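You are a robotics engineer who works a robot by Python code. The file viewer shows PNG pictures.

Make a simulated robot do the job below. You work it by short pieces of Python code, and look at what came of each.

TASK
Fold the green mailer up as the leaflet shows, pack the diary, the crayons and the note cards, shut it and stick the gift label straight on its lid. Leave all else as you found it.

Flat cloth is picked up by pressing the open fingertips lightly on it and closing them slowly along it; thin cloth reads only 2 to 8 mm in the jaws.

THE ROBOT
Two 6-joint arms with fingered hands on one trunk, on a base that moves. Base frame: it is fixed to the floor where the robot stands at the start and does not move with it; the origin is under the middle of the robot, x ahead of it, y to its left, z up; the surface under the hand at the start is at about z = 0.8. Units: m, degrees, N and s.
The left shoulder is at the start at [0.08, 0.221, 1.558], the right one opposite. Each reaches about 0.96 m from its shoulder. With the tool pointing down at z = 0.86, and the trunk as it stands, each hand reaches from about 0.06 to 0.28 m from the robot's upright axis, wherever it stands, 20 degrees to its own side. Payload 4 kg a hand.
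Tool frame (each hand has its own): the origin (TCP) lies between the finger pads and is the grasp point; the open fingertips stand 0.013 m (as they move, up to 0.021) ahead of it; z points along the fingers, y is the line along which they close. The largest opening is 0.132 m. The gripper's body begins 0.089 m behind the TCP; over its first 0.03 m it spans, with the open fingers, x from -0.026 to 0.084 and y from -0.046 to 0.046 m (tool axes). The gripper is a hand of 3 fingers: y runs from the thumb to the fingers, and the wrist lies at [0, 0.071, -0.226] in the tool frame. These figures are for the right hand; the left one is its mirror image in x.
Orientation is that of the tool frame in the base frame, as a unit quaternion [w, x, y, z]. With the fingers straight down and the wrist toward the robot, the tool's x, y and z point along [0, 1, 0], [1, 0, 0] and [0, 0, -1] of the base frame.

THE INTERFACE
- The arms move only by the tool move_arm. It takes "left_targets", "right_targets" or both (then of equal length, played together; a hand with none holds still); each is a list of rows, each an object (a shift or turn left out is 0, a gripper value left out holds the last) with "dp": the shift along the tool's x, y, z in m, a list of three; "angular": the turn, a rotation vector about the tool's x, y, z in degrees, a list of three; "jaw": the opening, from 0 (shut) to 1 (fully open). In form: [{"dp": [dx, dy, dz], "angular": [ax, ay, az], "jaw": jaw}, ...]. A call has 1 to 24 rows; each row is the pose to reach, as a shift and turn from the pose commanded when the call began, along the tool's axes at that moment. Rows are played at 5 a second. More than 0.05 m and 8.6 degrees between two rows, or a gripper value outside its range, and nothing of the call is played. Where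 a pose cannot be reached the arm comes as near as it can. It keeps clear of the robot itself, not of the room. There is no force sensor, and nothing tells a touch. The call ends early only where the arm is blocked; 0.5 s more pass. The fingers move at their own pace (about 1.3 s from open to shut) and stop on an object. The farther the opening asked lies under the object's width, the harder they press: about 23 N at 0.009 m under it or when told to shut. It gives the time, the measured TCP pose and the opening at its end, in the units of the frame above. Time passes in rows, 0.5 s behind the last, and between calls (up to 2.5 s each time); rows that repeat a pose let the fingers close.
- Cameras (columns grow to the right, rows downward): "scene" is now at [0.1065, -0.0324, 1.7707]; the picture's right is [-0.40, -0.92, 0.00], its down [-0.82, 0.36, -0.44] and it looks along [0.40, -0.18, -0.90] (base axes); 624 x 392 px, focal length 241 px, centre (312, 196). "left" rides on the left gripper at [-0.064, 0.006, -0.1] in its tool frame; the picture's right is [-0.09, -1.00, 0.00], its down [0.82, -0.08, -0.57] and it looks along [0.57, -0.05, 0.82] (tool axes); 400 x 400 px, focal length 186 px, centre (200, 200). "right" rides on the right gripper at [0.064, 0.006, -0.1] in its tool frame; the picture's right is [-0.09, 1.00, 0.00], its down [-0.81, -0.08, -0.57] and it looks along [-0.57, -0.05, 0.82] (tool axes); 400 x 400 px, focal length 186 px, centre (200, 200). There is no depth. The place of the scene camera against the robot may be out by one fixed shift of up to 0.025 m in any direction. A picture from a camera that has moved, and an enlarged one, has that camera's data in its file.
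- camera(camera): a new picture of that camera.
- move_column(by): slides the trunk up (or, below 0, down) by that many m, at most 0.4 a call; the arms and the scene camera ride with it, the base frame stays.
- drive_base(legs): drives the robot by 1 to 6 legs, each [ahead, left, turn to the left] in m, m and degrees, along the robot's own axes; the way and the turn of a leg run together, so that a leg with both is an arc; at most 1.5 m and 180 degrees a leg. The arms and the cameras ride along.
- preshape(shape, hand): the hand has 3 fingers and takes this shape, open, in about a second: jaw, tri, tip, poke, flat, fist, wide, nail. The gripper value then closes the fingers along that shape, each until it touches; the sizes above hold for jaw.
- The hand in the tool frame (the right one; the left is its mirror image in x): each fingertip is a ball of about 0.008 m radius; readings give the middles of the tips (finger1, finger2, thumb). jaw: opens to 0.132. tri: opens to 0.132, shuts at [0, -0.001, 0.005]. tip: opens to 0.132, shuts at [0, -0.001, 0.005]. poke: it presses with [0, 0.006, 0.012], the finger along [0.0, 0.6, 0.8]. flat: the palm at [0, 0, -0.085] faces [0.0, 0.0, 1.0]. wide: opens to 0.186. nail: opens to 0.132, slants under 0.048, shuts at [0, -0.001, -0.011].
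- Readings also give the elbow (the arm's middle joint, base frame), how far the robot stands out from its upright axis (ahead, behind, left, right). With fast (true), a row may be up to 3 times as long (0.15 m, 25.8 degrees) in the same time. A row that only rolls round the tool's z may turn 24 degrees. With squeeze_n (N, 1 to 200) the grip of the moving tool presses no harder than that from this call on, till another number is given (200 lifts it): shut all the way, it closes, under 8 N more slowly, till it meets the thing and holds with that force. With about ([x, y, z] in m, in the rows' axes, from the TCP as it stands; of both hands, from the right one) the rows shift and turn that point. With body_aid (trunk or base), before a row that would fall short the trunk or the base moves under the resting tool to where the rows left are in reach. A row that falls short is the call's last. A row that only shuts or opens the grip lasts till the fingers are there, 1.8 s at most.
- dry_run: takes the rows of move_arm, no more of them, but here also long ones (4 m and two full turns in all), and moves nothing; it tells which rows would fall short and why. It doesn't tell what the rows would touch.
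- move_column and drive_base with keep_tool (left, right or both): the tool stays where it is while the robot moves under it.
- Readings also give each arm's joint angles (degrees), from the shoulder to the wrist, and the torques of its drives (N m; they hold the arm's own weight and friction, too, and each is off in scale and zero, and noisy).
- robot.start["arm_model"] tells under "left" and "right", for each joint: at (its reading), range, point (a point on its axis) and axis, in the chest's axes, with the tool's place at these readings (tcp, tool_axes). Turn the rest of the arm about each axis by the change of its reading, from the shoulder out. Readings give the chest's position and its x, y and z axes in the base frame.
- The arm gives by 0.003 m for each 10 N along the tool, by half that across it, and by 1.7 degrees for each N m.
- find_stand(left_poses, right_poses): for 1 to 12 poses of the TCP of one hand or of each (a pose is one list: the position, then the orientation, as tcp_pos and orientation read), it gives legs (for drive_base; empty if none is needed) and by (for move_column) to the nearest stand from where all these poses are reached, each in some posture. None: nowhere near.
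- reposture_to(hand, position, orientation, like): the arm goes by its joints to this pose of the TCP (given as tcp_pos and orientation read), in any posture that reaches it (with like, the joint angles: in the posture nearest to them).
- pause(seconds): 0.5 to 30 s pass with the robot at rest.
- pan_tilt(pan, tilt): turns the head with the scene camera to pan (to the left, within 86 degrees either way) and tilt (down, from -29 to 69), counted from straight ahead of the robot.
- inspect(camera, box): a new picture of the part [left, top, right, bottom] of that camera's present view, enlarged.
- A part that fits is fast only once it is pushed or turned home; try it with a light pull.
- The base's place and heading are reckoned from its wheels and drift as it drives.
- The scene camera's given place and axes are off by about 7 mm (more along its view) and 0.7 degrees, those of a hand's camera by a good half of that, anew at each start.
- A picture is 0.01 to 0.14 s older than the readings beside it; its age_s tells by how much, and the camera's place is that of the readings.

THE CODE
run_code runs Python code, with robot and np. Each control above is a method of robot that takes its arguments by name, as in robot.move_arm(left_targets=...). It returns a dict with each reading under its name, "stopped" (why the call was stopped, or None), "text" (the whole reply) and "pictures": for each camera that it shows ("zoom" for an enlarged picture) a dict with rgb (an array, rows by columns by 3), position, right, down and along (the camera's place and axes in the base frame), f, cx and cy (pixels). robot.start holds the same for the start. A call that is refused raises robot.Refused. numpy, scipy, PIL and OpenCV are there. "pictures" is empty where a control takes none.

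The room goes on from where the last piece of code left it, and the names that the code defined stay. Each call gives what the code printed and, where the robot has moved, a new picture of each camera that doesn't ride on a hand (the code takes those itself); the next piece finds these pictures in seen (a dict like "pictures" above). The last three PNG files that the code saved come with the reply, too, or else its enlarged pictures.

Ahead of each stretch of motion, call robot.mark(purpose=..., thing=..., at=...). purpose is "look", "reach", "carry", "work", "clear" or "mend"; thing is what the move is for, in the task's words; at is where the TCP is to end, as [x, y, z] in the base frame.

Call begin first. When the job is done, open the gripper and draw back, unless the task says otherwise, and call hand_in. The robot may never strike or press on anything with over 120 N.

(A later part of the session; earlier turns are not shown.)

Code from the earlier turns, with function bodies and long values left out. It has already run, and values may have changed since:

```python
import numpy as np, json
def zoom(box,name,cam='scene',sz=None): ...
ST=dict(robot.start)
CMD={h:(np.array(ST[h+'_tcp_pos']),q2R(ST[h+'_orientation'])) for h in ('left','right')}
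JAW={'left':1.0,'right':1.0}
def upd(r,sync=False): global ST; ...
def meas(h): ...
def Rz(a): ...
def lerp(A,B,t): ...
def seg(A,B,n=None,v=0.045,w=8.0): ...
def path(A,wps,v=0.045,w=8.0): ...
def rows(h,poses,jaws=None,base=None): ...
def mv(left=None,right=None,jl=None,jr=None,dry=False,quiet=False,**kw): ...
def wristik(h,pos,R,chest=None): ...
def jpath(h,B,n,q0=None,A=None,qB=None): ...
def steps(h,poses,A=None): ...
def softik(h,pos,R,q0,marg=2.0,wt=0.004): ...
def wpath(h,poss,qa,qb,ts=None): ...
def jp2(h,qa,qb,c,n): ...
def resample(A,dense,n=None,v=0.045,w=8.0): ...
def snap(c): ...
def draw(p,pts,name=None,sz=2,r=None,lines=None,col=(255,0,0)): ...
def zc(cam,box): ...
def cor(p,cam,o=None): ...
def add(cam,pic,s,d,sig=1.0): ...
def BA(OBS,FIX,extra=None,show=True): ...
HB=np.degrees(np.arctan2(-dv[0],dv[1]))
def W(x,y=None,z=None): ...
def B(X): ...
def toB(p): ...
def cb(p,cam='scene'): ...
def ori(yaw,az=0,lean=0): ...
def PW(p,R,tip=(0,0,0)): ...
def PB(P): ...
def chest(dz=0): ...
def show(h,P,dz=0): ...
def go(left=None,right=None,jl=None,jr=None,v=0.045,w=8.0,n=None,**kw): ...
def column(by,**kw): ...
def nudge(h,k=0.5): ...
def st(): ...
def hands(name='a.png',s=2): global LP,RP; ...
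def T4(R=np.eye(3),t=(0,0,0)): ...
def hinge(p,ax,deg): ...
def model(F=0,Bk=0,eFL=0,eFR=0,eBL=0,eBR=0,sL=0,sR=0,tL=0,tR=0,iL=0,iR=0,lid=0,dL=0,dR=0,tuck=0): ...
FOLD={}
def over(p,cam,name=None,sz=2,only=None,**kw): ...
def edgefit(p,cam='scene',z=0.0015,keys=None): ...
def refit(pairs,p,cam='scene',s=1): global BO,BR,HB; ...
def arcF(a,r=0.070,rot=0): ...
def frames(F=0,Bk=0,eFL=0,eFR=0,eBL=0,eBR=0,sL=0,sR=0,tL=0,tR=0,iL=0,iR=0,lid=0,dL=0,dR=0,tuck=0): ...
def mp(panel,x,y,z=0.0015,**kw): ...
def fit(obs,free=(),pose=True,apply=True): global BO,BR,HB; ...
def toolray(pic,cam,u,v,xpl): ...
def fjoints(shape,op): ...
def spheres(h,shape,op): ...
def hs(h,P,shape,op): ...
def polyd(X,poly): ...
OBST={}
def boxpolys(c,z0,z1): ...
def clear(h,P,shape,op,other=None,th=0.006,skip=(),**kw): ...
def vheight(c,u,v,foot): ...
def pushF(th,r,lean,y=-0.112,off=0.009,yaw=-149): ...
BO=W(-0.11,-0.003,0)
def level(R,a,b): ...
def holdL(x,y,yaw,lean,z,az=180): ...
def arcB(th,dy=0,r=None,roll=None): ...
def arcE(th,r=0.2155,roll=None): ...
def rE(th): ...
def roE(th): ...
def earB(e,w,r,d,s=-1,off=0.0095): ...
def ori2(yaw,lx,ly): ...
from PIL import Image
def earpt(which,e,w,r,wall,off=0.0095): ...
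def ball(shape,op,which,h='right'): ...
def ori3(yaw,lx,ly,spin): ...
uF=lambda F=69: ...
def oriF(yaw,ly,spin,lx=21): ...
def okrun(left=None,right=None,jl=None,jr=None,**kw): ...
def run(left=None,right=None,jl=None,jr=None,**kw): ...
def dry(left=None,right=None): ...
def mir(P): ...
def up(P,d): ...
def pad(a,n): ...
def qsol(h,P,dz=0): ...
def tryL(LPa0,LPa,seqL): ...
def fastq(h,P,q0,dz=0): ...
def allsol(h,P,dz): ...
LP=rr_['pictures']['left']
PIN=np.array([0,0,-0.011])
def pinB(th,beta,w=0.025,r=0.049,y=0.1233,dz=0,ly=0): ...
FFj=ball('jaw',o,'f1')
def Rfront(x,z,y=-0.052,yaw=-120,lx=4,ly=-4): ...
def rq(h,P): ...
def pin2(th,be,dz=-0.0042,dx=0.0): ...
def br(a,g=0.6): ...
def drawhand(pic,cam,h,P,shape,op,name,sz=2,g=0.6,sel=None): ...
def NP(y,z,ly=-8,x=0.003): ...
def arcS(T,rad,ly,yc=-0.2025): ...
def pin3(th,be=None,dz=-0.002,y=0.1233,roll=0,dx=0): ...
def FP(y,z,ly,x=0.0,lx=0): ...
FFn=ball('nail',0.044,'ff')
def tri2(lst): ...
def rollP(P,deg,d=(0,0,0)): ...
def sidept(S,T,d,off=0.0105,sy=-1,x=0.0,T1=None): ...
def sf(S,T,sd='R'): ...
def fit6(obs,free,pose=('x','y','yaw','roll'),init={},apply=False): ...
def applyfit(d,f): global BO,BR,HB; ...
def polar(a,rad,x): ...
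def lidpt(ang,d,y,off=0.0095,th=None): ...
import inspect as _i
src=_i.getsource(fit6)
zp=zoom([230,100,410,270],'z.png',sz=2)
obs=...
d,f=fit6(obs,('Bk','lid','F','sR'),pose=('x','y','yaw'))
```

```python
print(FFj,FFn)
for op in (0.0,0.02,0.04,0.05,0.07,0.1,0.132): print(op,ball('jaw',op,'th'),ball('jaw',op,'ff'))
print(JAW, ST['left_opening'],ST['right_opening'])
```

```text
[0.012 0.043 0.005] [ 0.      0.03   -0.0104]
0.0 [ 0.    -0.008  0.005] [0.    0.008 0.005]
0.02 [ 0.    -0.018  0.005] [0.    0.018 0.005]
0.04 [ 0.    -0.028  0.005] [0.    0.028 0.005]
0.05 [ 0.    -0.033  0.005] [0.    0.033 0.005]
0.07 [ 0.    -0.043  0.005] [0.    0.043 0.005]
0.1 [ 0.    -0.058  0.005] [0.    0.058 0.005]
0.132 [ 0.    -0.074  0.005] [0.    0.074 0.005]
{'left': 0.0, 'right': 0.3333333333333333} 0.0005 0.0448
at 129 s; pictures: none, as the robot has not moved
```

```python
p,R=PB(CMD['left']); print('pinch pt',p+R@PIN,'z axis',R[:,2],'y axis',R[:,1]); pm,Rm=PB(meas('left')); print('meas pinch',pm+Rm@PIN)
for th in (74.4,79,86,88):
    p,R=PB(pin3(th)); print(th,p+R@PIN,R[:,2])
FOLD['eBL']=83
d,f=fit6(obs,('Bk','lid','F','sR'),pose=('x','y','yaw','pitch','z'))
d,f=fit6(obs,('Bk','lid','F','sR'),pose=('x','y','yaw','roll'))
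for x,z in ((-0.128,0.115),(-0.126,0.06),(-0.092,0.062)):
    P=Rfront(x,z,y=-0.047); print(x,z,rq('right',P),clear('right',P,'jaw',0.07,other=('left',pin3(80),'nail',0.0),F=70 if x<-0.1 else 88))
```

```text
pinch pt [0.0384 0.1295 0.0284] z axis [ 0.5446 -0.0695 -0.8358] y axis [0.1266 0.992  0.    ]
meas pinch [0.0409 0.1302 0.0318]
74.4 [0.044  0.1233 0.0339] [ 0.4955  0.     -0.8686]
79 [0.0413 0.1233 0.0308] [ 0.5635 -0.     -0.8261]
86 [0.0378 0.1233 0.0256] [ 0.66   -0.     -0.7513]
88 [0.0368 0.1233 0.0241] [ 0.6858 -0.     -0.7278]
{'x': 0.2, 'y': -0.1, 'yaw': 0.1, 'pitch': -0.4, 'z': -0.2} {'Bk': 74.2, 'lid': -21.2, 'F': 70.9, 'sR': 43.1}
[0.2, 0.7, 1.3, -0.6, -1.2, 0.1, -0.4, 0.1, 0.0, -2.7, 0.6, 1.1, -0.4, 0.7, -0.6, 1.1, -2.0, -1.5, 1.0, -0.1, 1.2, 0.6, 0.0, -0.6]
{'x': -0.3, 'y': 0.2, 'yaw': 0.1, 'roll': -0.3} {'Bk': 74.8, 'lid': -21.9, 'F': 70.6, 'sR': 43.1}
[0.1, 0.9, 0.8, -0.5, -1.1, 0.0, 0.0, 0.1, -0.1, -2.6, 0.9, 0.6, 0.1, 0.3, -0.1, 1.4, -1.7, -2.0, 0.4, -0.0, -0.1, 1.0, 0.2, -0.7]
-0.128 0.115 [-22, -23, 0, 125, 34, -71, 129] []
-0.126 0.06 [-22, -23, 0, 116, 36, -63, 123] ['front-thtip 2', 'front-thdist 6']
-0.092 0.062 [-21, -17, 0, 112, 36, -66, 123] ['front-f1tip 0', 'front-f1dist 2', 'front-f1mid 5', 'HAND thprox-palm 32']
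at 129 s; pictures: none, as the robot has not moved
```

```python
robot.mark(purpose='work',thing='green mailer lid',at=meas('right')[0].tolist())
r=robot.pause(seconds=8); upd(r)
A=CMD['right']; pA,RA=PB(A)
w1=PW(pA+np.array([-0.075,0,0.03]),RA)
P1=Rfront(-0.128,0.135,y=-0.047)
Rr=resample(A,path(A,[w1,P1],v=0.01,w=2),v=0.04,w=7)
Ll=resample(CMD['left'],path(CMD['left'],[pin3(80)],v=0.002,w=1),n=len(Rr))
print(len(Rr))
for P in Rr[1:]: print(np.round(PB(P)[0],3),clear('right',P,'nail',0.044,other=('left',pin3(80),'nail',0.0),lid=-5,Bk=79))
robot.mark(purpose='reach',thing='green mailer front wall',at=P1[0].tolist())
r=run(left=Ll,right=Rr)
r=robot.preshape(shape='jaw',hand='right'); upd(r); JAW['right']=1.0; print(r['text'][:300])
zp=zoom([230,100,410,270],'z.png',sz=2); hands('a.png')
```

```text
8
[ 0.08  -0.018  0.166] []
[ 0.047 -0.016  0.164] []
[ 0.014 -0.014  0.16 ] []
[-0.019 -0.011  0.156] []
[-0.052 -0.009  0.152] []
[-0.085 -0.007  0.148] []
[-0.117 -0.004  0.144] []
left pos [ 0.494  -0.4267  0.823 ] err [-0.0011 -0.0011  0.0009] angerr 0.3 open 0.0001 q [-15.2, -17.9, 0.0, 98.7, 37.0, -39.6, 82.4]
right pos [ 0.3389 -0.5647  0.9441] err [-0.0026  0.0014 -0.0007] angerr 0.3 open 0.044 q [-23.6, -22.9, 0.0, 128.3, 32.1, -73.0, 131.8]
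time_s: 139.9
left_tcp_pos: [0.494, -0.4267, 0.823]
left_orientation: [0.305, -0.038, 0.952, 0.012]
left_opening: 0.0001
left_shape: nail
left_fingertips: [[-0.0113, 0.0072, -0.0121], [0.0121, 0.0081, -0.0121], [0.0, -0.0073, -0.0128]]
left_joint angles: [-15.2, -17.9, 0.0, 98.7, 37.1, -39.6, 82.4]
at 140 s; pictures: scene, z.png, a.png
```

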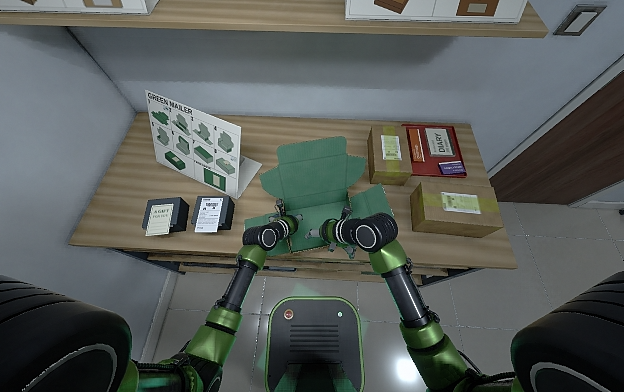

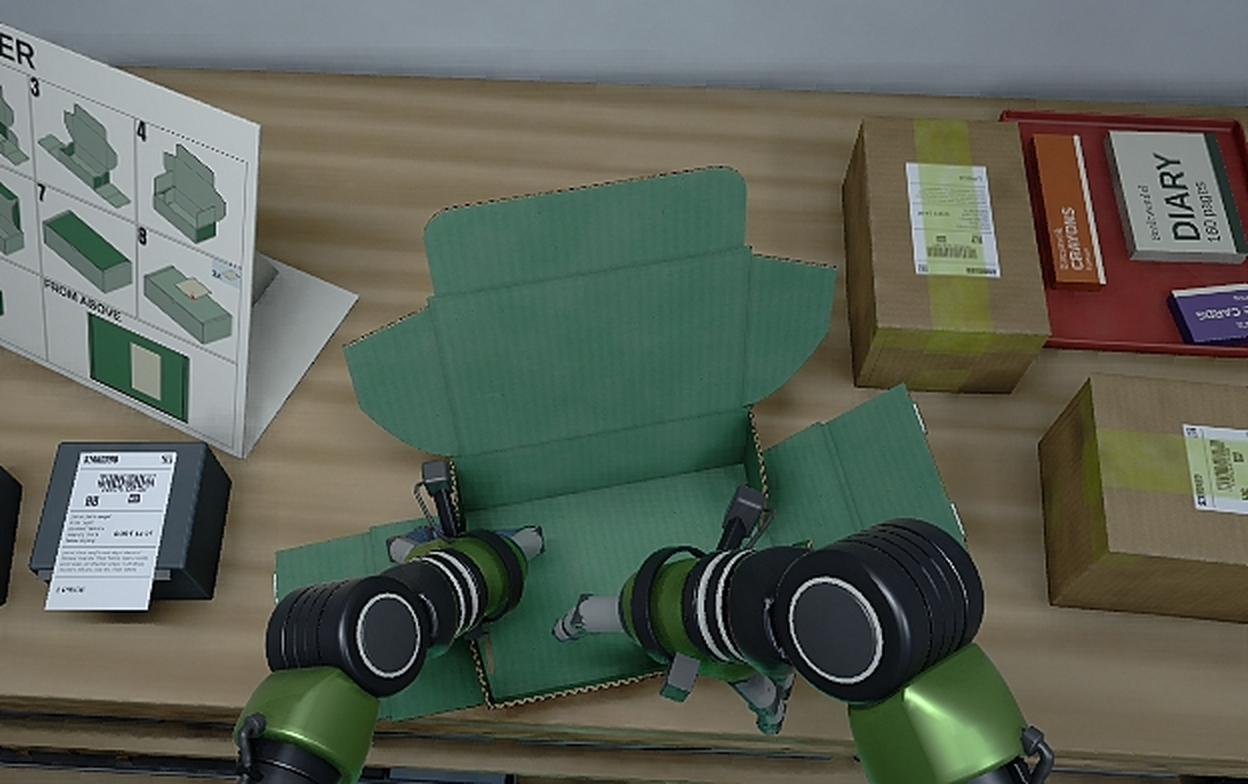

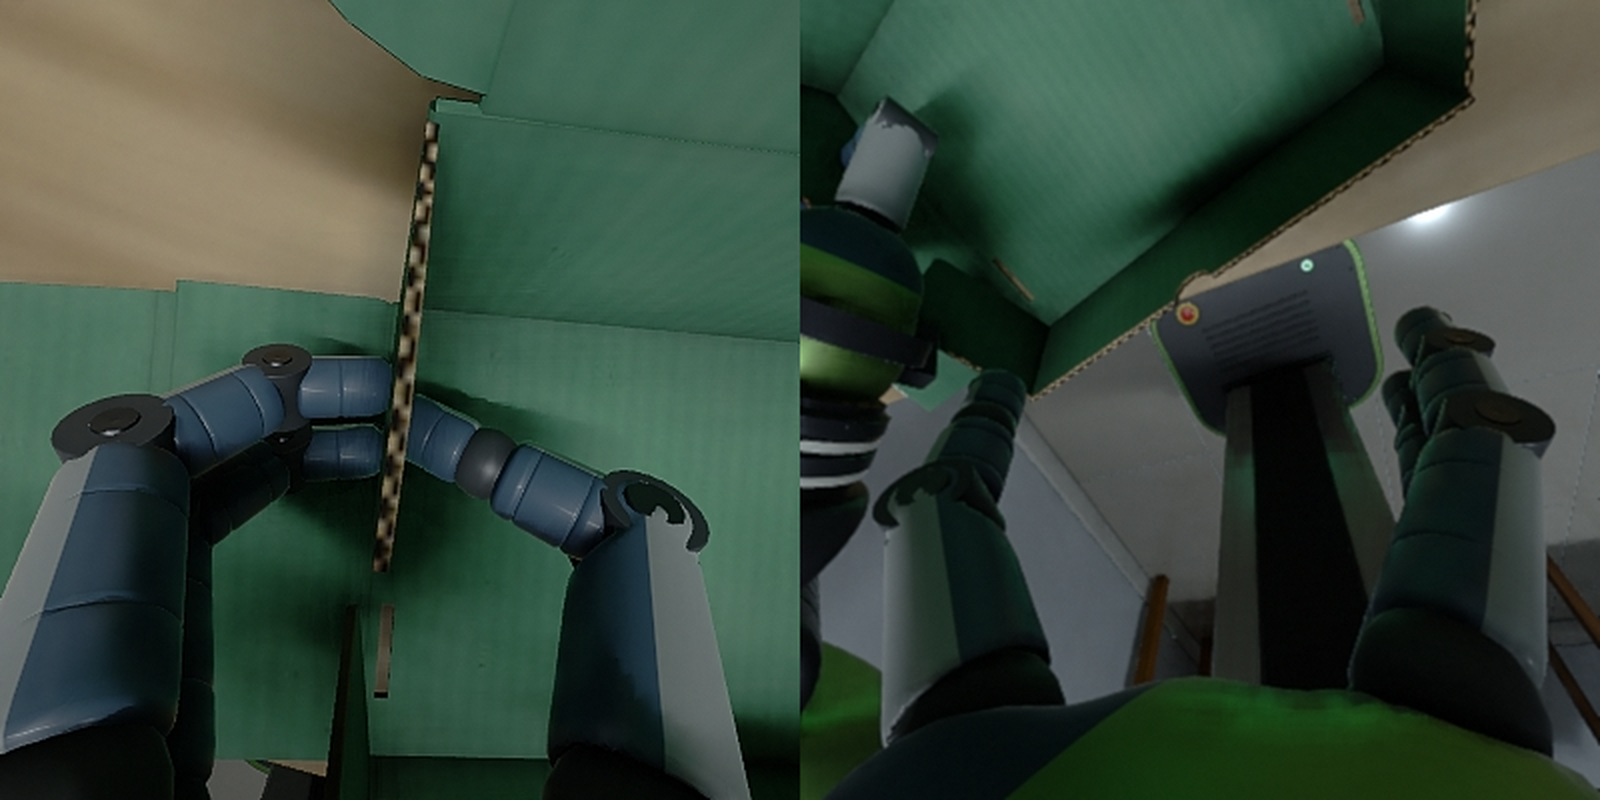

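```python
obs=[(zp,'scene',2,[('back',0.1567,0.1233,451,457),('back',0.1567,-0.1233,751,405),('base',0.0815,-0.121,743,463),('front',-0.1567,0.1233,490,707),('iR',0.078,-0.281,903,384),('lid',0.3167,0.1145,430,296),('lid',0.3167,-0.1145,751,247),('dL',0.288,0.181,344,345),('dR',0.288,-0.181,836,267),('sL',0.0815,0.202,369,527)]),
     (LP,'left',2,[('sL',0.0815,0.202,177,281),('back',0.1567,0.1233,433,100)]),
     (RP,'right',2,[('front',-0.1567,-0.1233,1471-800,98),('front',-0.1567,0.1233,1033-800,394),('base',-0.0815,0.121,1048-800,325)])]
d,f=fit6(obs,('Bk','lid','F','sR'),pose=('x','y','yaw'))
applyfit(d,f); print(BO,HB)
over(zp,'scene','z.png',sz=2); over(RP,'right','r.png',sz=2)
```

```text
{'x': 1.1, 'y': -1.2, 'yaw': 0.0} {'Bk': 78.2, 'lid': -4.5, 'F': 70.3, 'sR': 42.7}
[-0.2, -0.0, -0.3, 0.9, -1.1, -0.0, -1.3, -0.5, 0.8, -1.6, 0.1, 1.3, -0.7, 0.4, -0.6, -0.5, -0.1, -0.9, 1.0, 0.4, 1.6, 0.2, 1.1, -0.4, 0.3, 0.9, -1.6, 3.5, 2.7, -2.4]
[ 0.4594 -0.5535  0.801 ] 4.712491239300129
at 140 s; pictures: z.png, r.png
```

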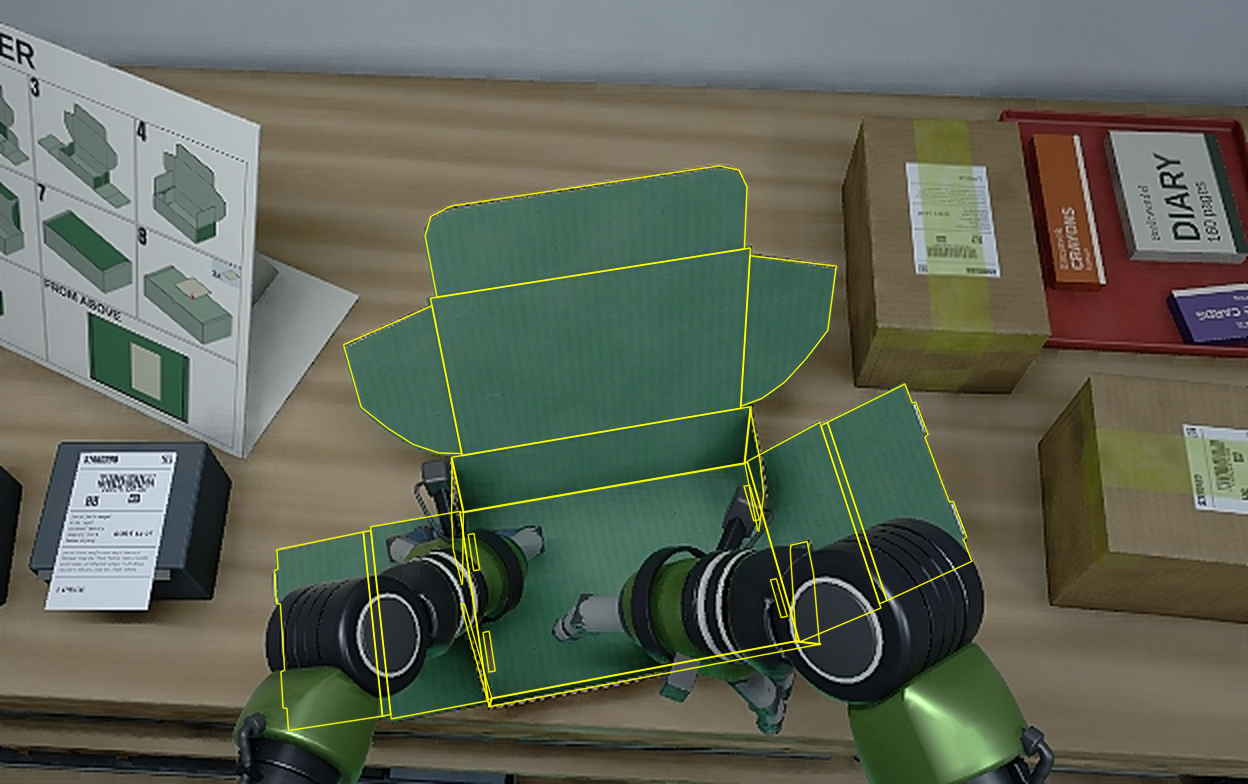

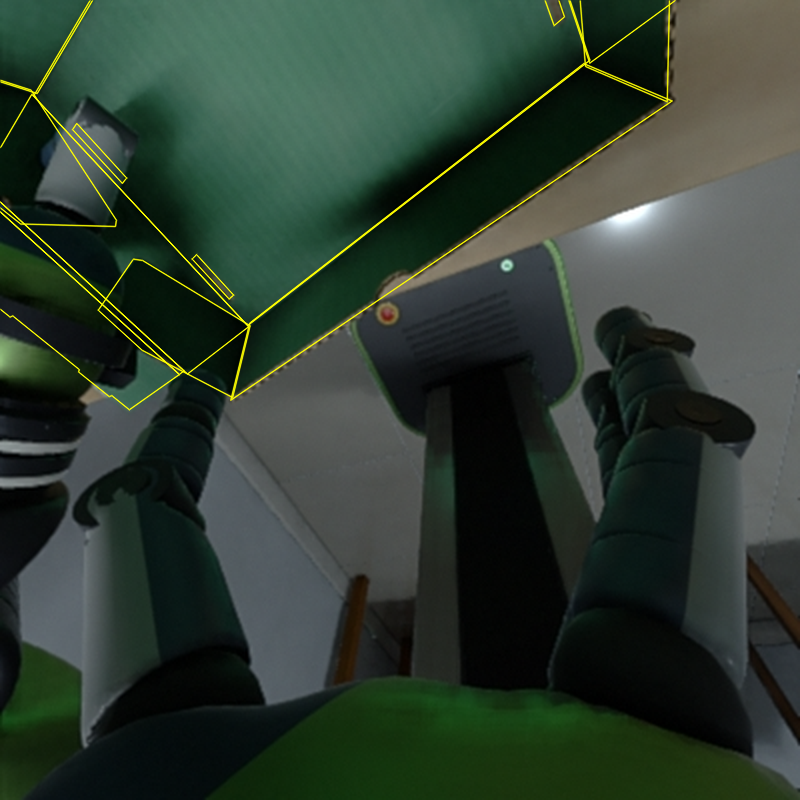

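```python
A=CMD['right']
wps=[Rfront(-0.125,0.085,y=-0.047),Rfront(-0.119,0.064,y=-0.047),Rfront(-0.104,0.063,y=-0.047),Rfront(-0.0925,0.064,y=-0.047)]
Rr=[lerp(A,wps[0],0.5)]+wps[:2]+[lerp(wps[1],wps[2],0.6),wps[2],lerp(wps[2],wps[3],0.6),wps[3]]
jr=[0.75,0.07/0.132]
Ll=[CMD['left']]*5+[pin3(81),pin3(83),pin3(85),pin3(86.5,43,dz=-0.003)]
for P,F_ in zip(Rr,(70,70,70,74,80,85,88)): print(np.round(PB(P)[0],3),clear('right',P,'jaw',0.07,other=('left',pin3(86.5,43),'nail',0.0),F=F_))
print(clear('left',Ll[-1],'nail',0.0,F=88,Bk=86.5,eBL=90,eFL=85))
robot.mark(purpose='work',thing='green mailer front and back walls',at=wps[-1][0].tolist())
r=run(left=Ll,right=Rr,jr=jr); st()
zp=zoom([270,140,420,270],'z.png',sz=2); hands('a.png')
```

```text
[-0.117 -0.004  0.119] []
[-0.114 -0.004  0.094] []
[-0.108 -0.004  0.073] ['front-f1dist 6', 'front-f1tip 6']
[-0.099 -0.004  0.072] ['front-f1dist 2', 'front-f1tip 2', 'HAND thprox-neck 37']
[-0.093 -0.004  0.072] ['front-f1tip 3', 'front-f1dist 4', 'HAND thmid-palm 34']
[-0.087 -0.004  0.072] ['front-f1tip 2', 'front-f1dist 3', 'HAND thmid-palm 31']
[-0.082 -0.004  0.073] ['front-f1tip 1', 'front-f1dist 2', 'HAND thmid-palm 30']
['eFL-palm -4', 'eFL-neck 4', 'eBL-thtip -1', 'eBL-f2tip -0', 'eBL-f1tip -0']
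left pos [ 0.494  -0.426   0.8206] err [-0.0001  0.0009  0.0034] angerr 0.7 open 0.0001 q [-17.6, -19.7, 0.0, 96.2, 40.4, -29.4, 75.2]
right pos [ 0.3783 -0.5643  0.8744] err [0.0002 0.0001 0.0006] angerr 0.3 open 0.0702 q [-21.3, -17.6, 0.0, 112.9, 35.3, -65.8, 123.7]
left B [0.045  0.1242 0.0196] tips [[-0.0113, 0.0072, -0.0121], [0.0121, 0.0081, -0.0121], [0.0, -0.0073, -0.0128]] tq [-0.22, -0.89, -1.18, 5.55, 0.06, -0.2, 0.19]
right B [-0.0817 -0.0041  0.0734] tips [[0.0124, 0.0435, 0.0055], [-0.0117, 0.0431, 0.0064], [-0.0001, -0.044, 0.0042]] tq [1.26, 4.67, -2.53, 8.94, 0.23, 0.38, -0.06]
at 142 s; pictures: scene, z.png, a.png
```

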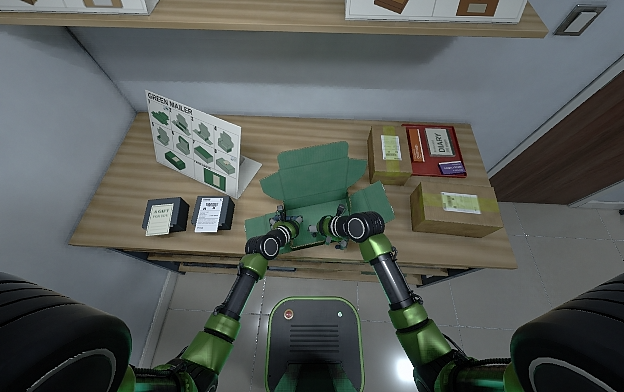

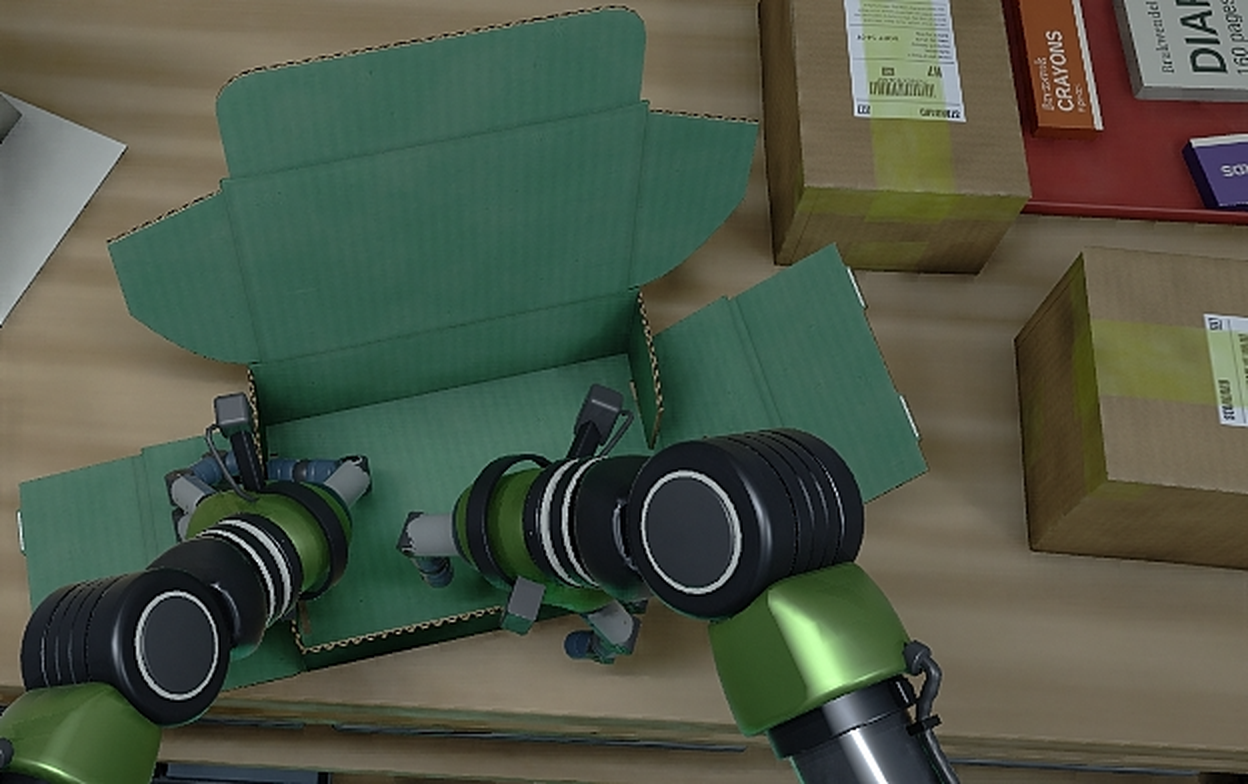

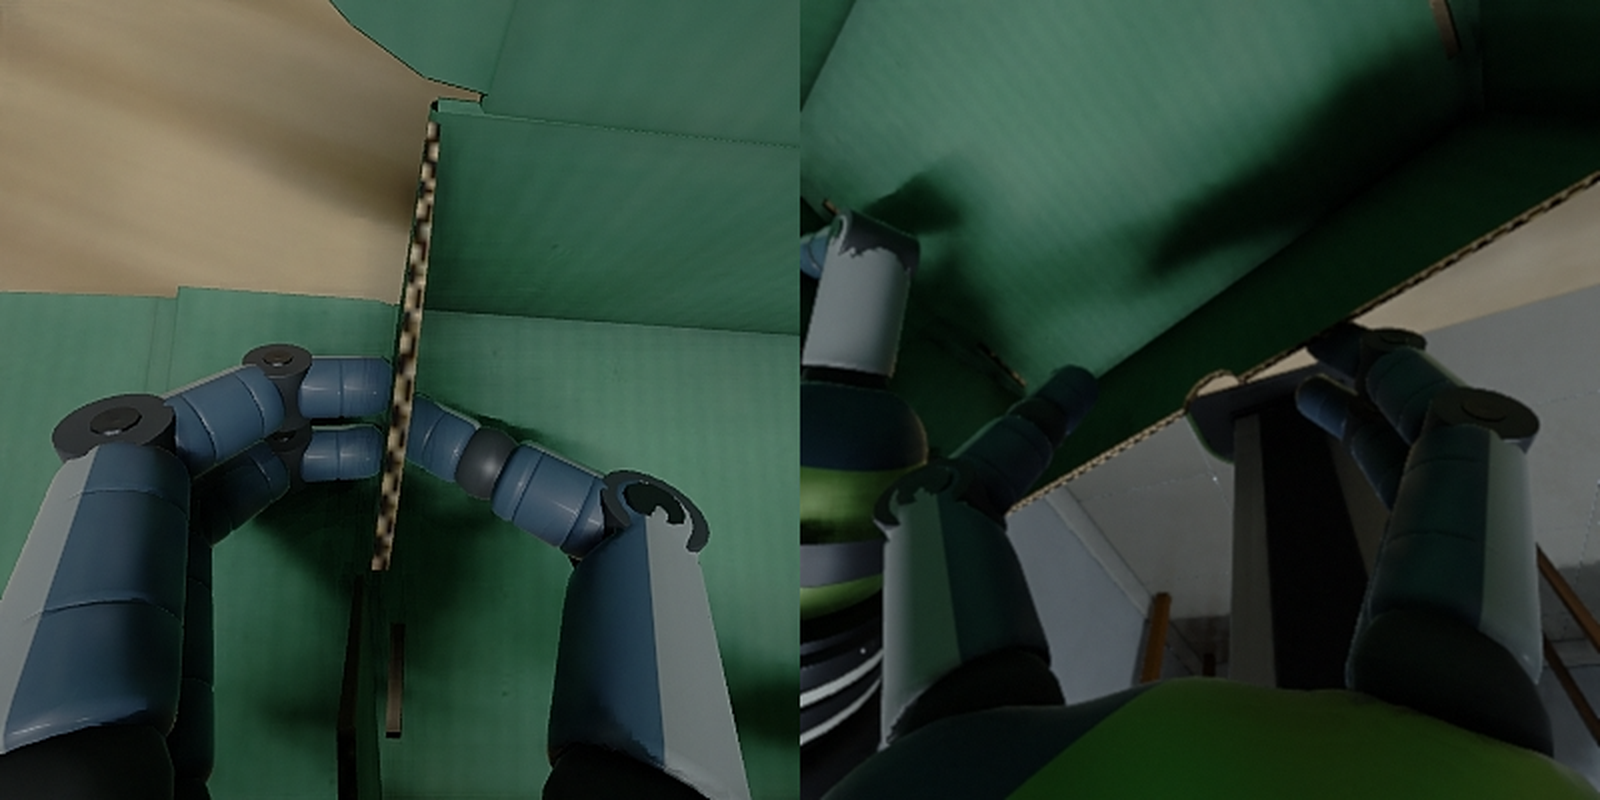

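```python
obs=[(zp,'scene',2,[('back',0.1567,0.1233,249,366),('back',0.1567,-0.1233,640,290),('base',0.0815,-0.121,627,354),('front',-0.1567,0.1233,303,652),('base',-0.0815,0.126,303,670),('iR',0.078,-0.281,834,243),('iR',-0.078,-0.281,928,470),('lid',0.3167,0.1145,221,181),('lid',0.3167,-0.1145,648,101),('dL',0.288,0.181,107,242),('dR',0.288,-0.181,758,122),('sL',0.0815,0.202,140,449),('iL',0.078,0.281,20,483)]),
     (LP,'left',2,[('sL',0.0815,0.202,178,287),('back',0.1567,0.1233,435,100)])]
d,f=fit6(obs,('Bk','lid','F','sR'),pose=('x','y','yaw'),init={'F':87,'Bk':85})
applyfit(d,f); print(BO,HB); FOLD['eBL']=90; FOLD['eBR']=95
over(zp,'scene','z.png',sz=2); over(LP,'left','l.png',sz=2)
```

```text
{'x': 4.6, 'y': -2.7, 'yaw': 1.7} {'Bk': 84.8, 'lid': -4.6, 'F': 81.3, 'sR': 42.9}
[-0.5, 0.3, -0.6, -0.5, -1.8, -0.5, -1.1, 0.2, 0.1, -0.2, -0.5, -0.8, 0.6, 2.0, 1.0, 0.2, -0.9, 1.3, 0.0, -0.2, -0.4, -1.1, 1.3, 1.0, -0.2, -1.7, 2.4, 0.7, 1.0, 0.7]
[ 0.4642 -0.5558  0.801 ] 6.433496891941979
at 142 s; pictures: z.png, l.png
```

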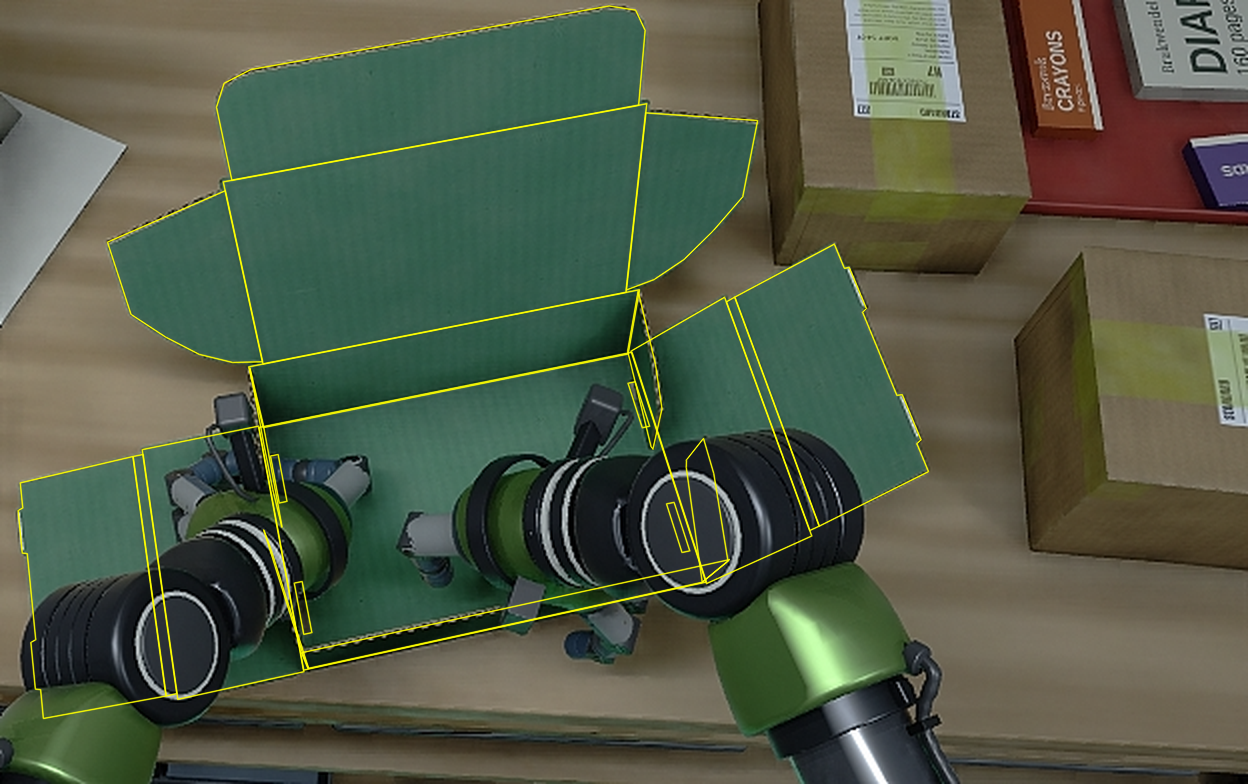

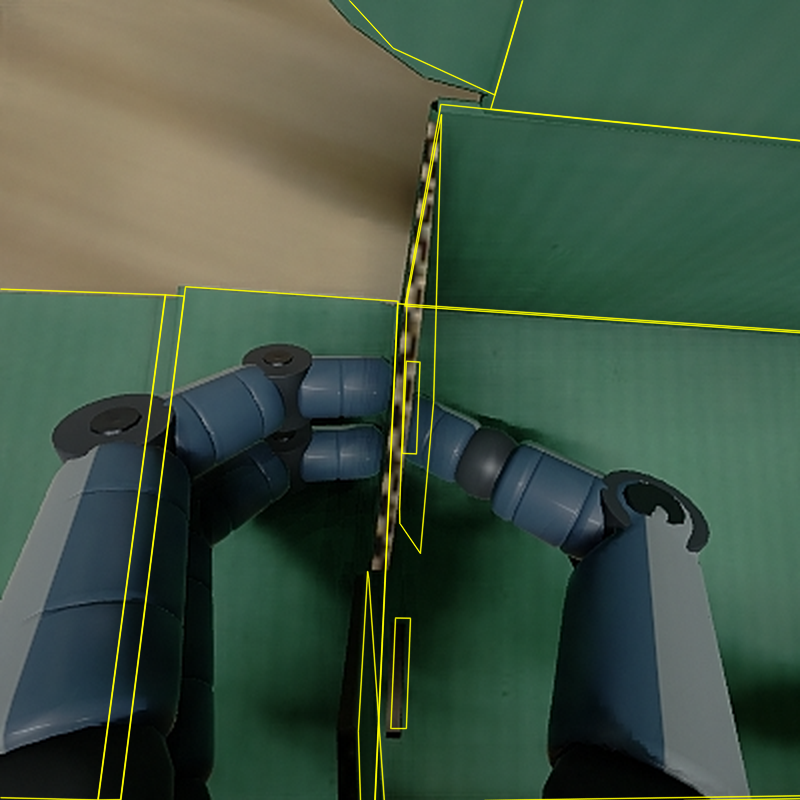

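```python
q=dict(RP); q['rgb']=br(RP['rgb'])
over(q,'right','r.png',sz=2,F=83)
zp2=zoom([290,225,380,262],'z.png',sz=2)
```

```text
at 142 s; pictures: r.png, z.png
```

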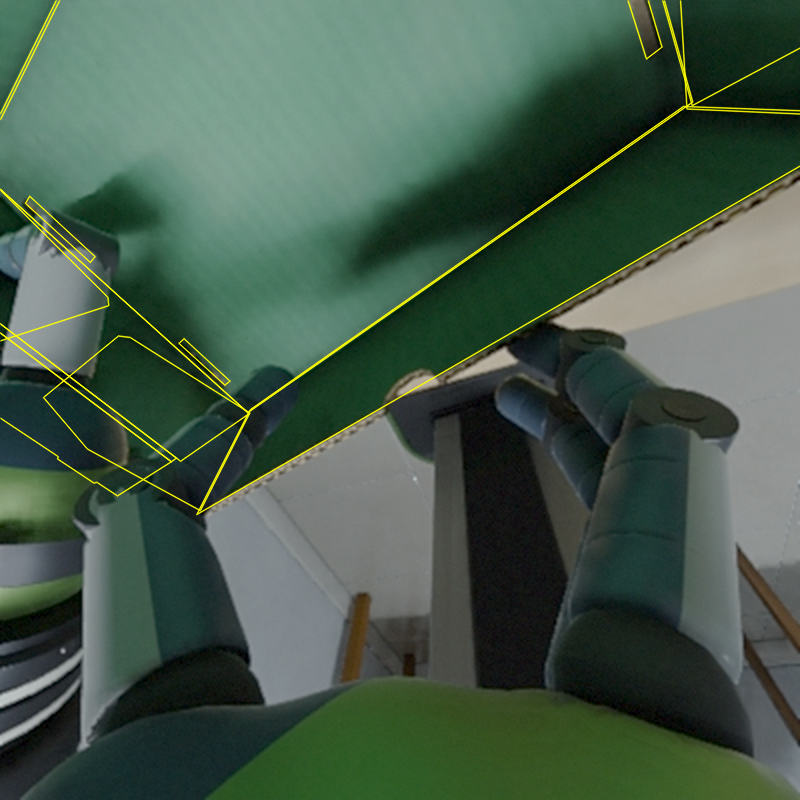

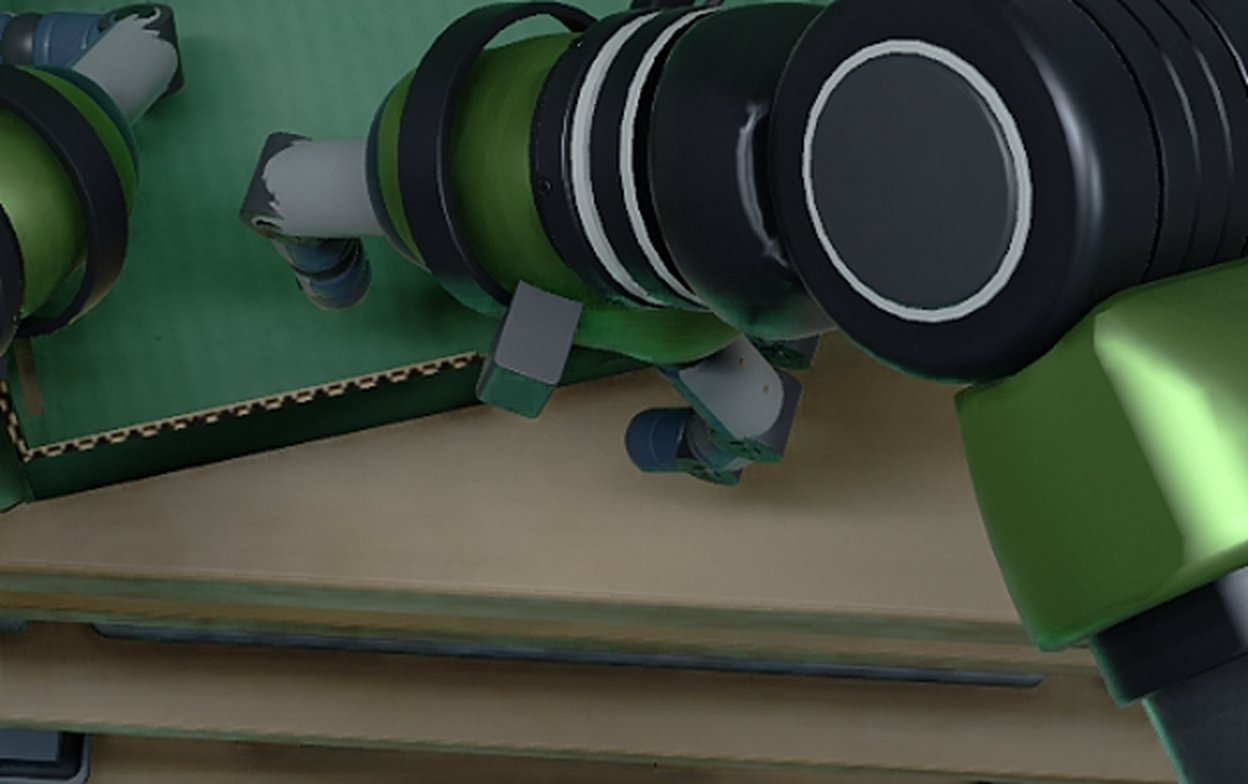

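```python
A=CMD['right']; print(PB(A)[0]+PB(A)[1]@FFj)
Rr=[Rfront(x,z,y=-0.045) for x,z in ((-0.0955,0.0625),(-0.0935,0.0605),(-0.0915,0.0585),(-0.0905,0.057))]
L0=CMD['left']; L1=pin3(88,45.5,dz=-0.003)
Ll=[L0,L0,L0,lerp(L0,L1,0.3),lerp(L0,L1,0.7),L1]
robot.mark(purpose='work',thing='green mailer front and back walls',at=Rr[-1][0].tolist())
r=run(left=Ll,right=Rr); st()
zp=zoom([270,140,420,270],'z.png',sz=2); hands('a.png')
over(zp,'scene','z.png',sz=2,F=87,Bk=87)
```

```text
[-0.0984 -0.0414  0.064 ]
left pos [ 0.4941 -0.4286  0.8185] err [-0.0007 -0.0003  0.0021] angerr 1.3 open 0.0002 q [-19.6, -19.8, 0.0, 95.4, 38.1, -25.1, 77.9]
right pos [ 0.384  -0.5673  0.8683] err [-0.001  -0.0003  0.0015] angerr 0.3 open 0.0697 q [-20.3, -16.4, 0.0, 110.9, 36.7, -66.8, 120.9]
left B [0.0439 0.1231 0.0175] tips [[-0.0113, 0.0072, -0.0121], [0.0121, 0.0081, -0.0121], [0.0, -0.0073, -0.0128]] tq [-1.48, -1.85, -1.23, 3.8, 0.23, -0.48, 0.23]
right B [-0.081  -0.0024  0.0673] tips [[0.012, 0.0423, 0.0067], [-0.0117, 0.0431, 0.0064], [-0.0001, -0.044, 0.0042]] tq [1.06, 4.74, -2.87, 9.29, 0.32, 0.41, 0.01]
at 145 s; pictures: scene, a.png, z.png
```

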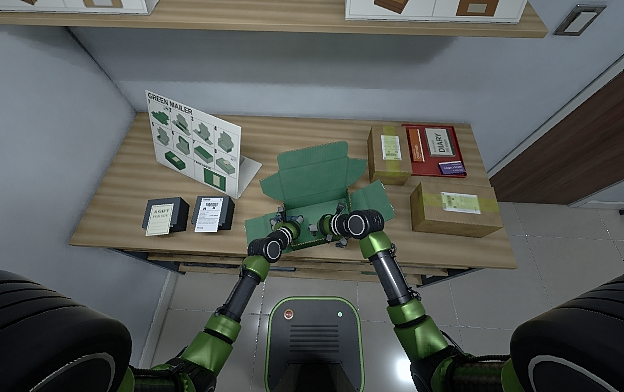

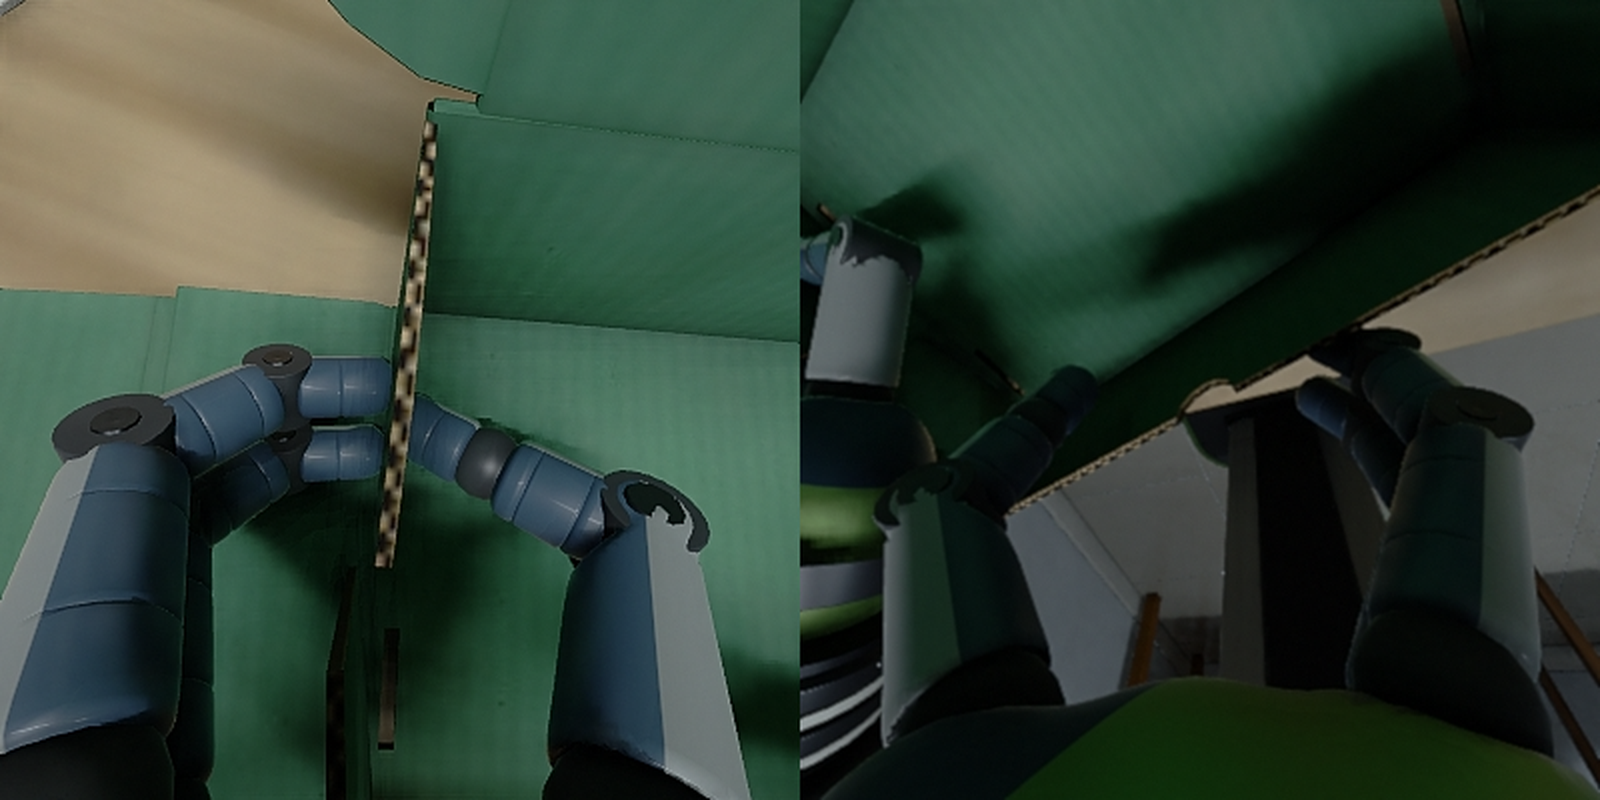

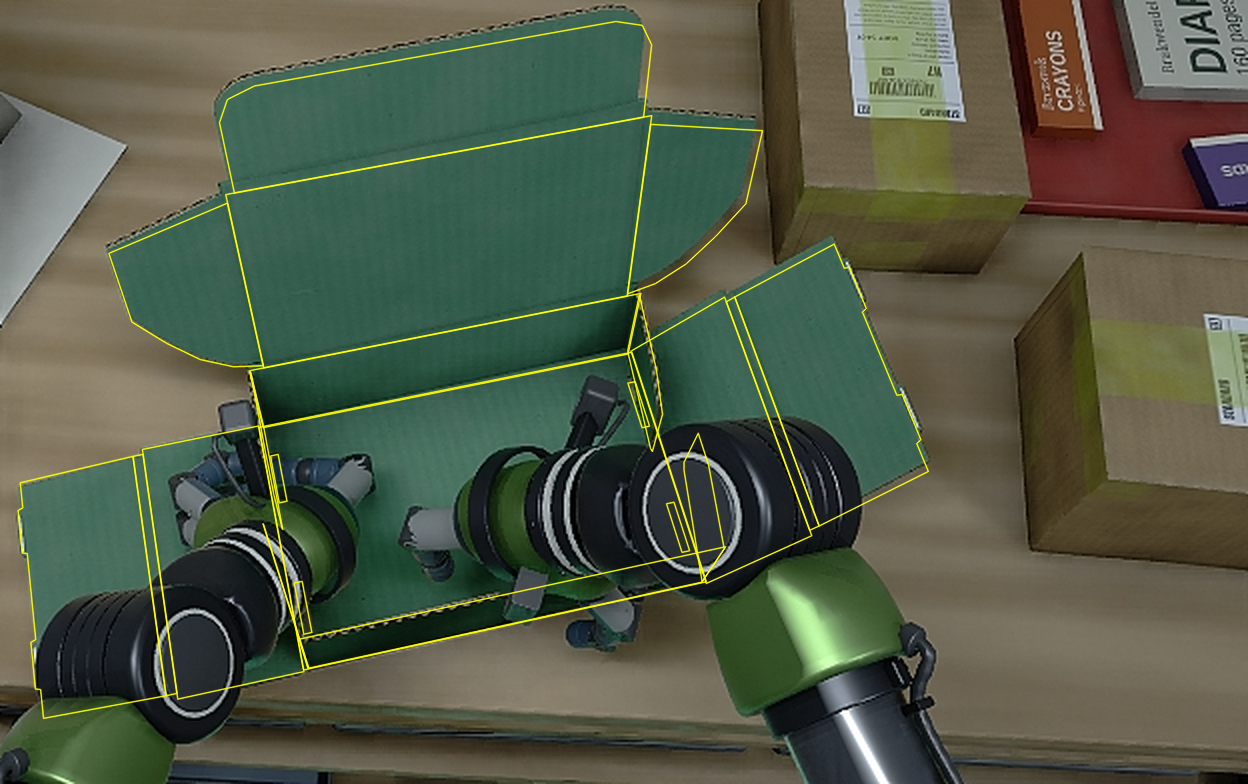

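```python
Image.fromarray(zp['rgb']).resize((1248,784),Image.LANCZOS).save('z.png')
obs=[(zp,'scene',2,[('back',0.1567,0.1233,248,368),('back',0.1567,-0.1233,640,289),('base',0.0815,-0.121,627,352),('front',-0.1567,0.1233,304,645),('base',-0.0815,0.126,304,671),('iR',0.078,-0.281,832,237),('iR',-0.078,-0.281,927,463),('lid',0.3167,0.1145,219,185),('lid',0.3167,-0.1145,646,99),('dL',0.288,0.181,106,247),('dR',0.288,-0.181,756,120),('sL',0.0815,0.202,140,450),('iL',0.078,0.281,20,485)]),
     (LP,'left',2,[('sL',0.0815,0.202,177,287),('back',0.1567,0.1233,431,101)])]
d,f=fit6(obs,('Bk','lid','F','sR'),pose=('x','y','yaw'),init={'F':85,'Bk':85})
applyfit(d,f); print(BO,HB)
q=dict(RP); q['rgb']=br(RP['rgb']); over(q,'right','r.png',sz=2)
```

```text
{'x': 1.0, 'y': -0.4, 'yaw': 0.6} {'Bk': 85.6, 'lid': -5.0, 'F': 84.2, 'sR': 43.1}
[-0.1, 0.1, -1.3, -0.8, -2.8, -1.0, -1.0, 0.2, 0.8, -0.9, -1.2, -0.1, 0.7, 2.5, 1.7, -0.2, -0.5, 2.1, 0.2, -0.7, -0.3, -0.8, 1.1, 1.3, -0.4, -1.4, 1.8, 0.9, 0.0, 1.7]
[ 0.4652 -0.5561  0.801 ] 7.0006244238044895
at 145 s; pictures: z.png, r.png
```

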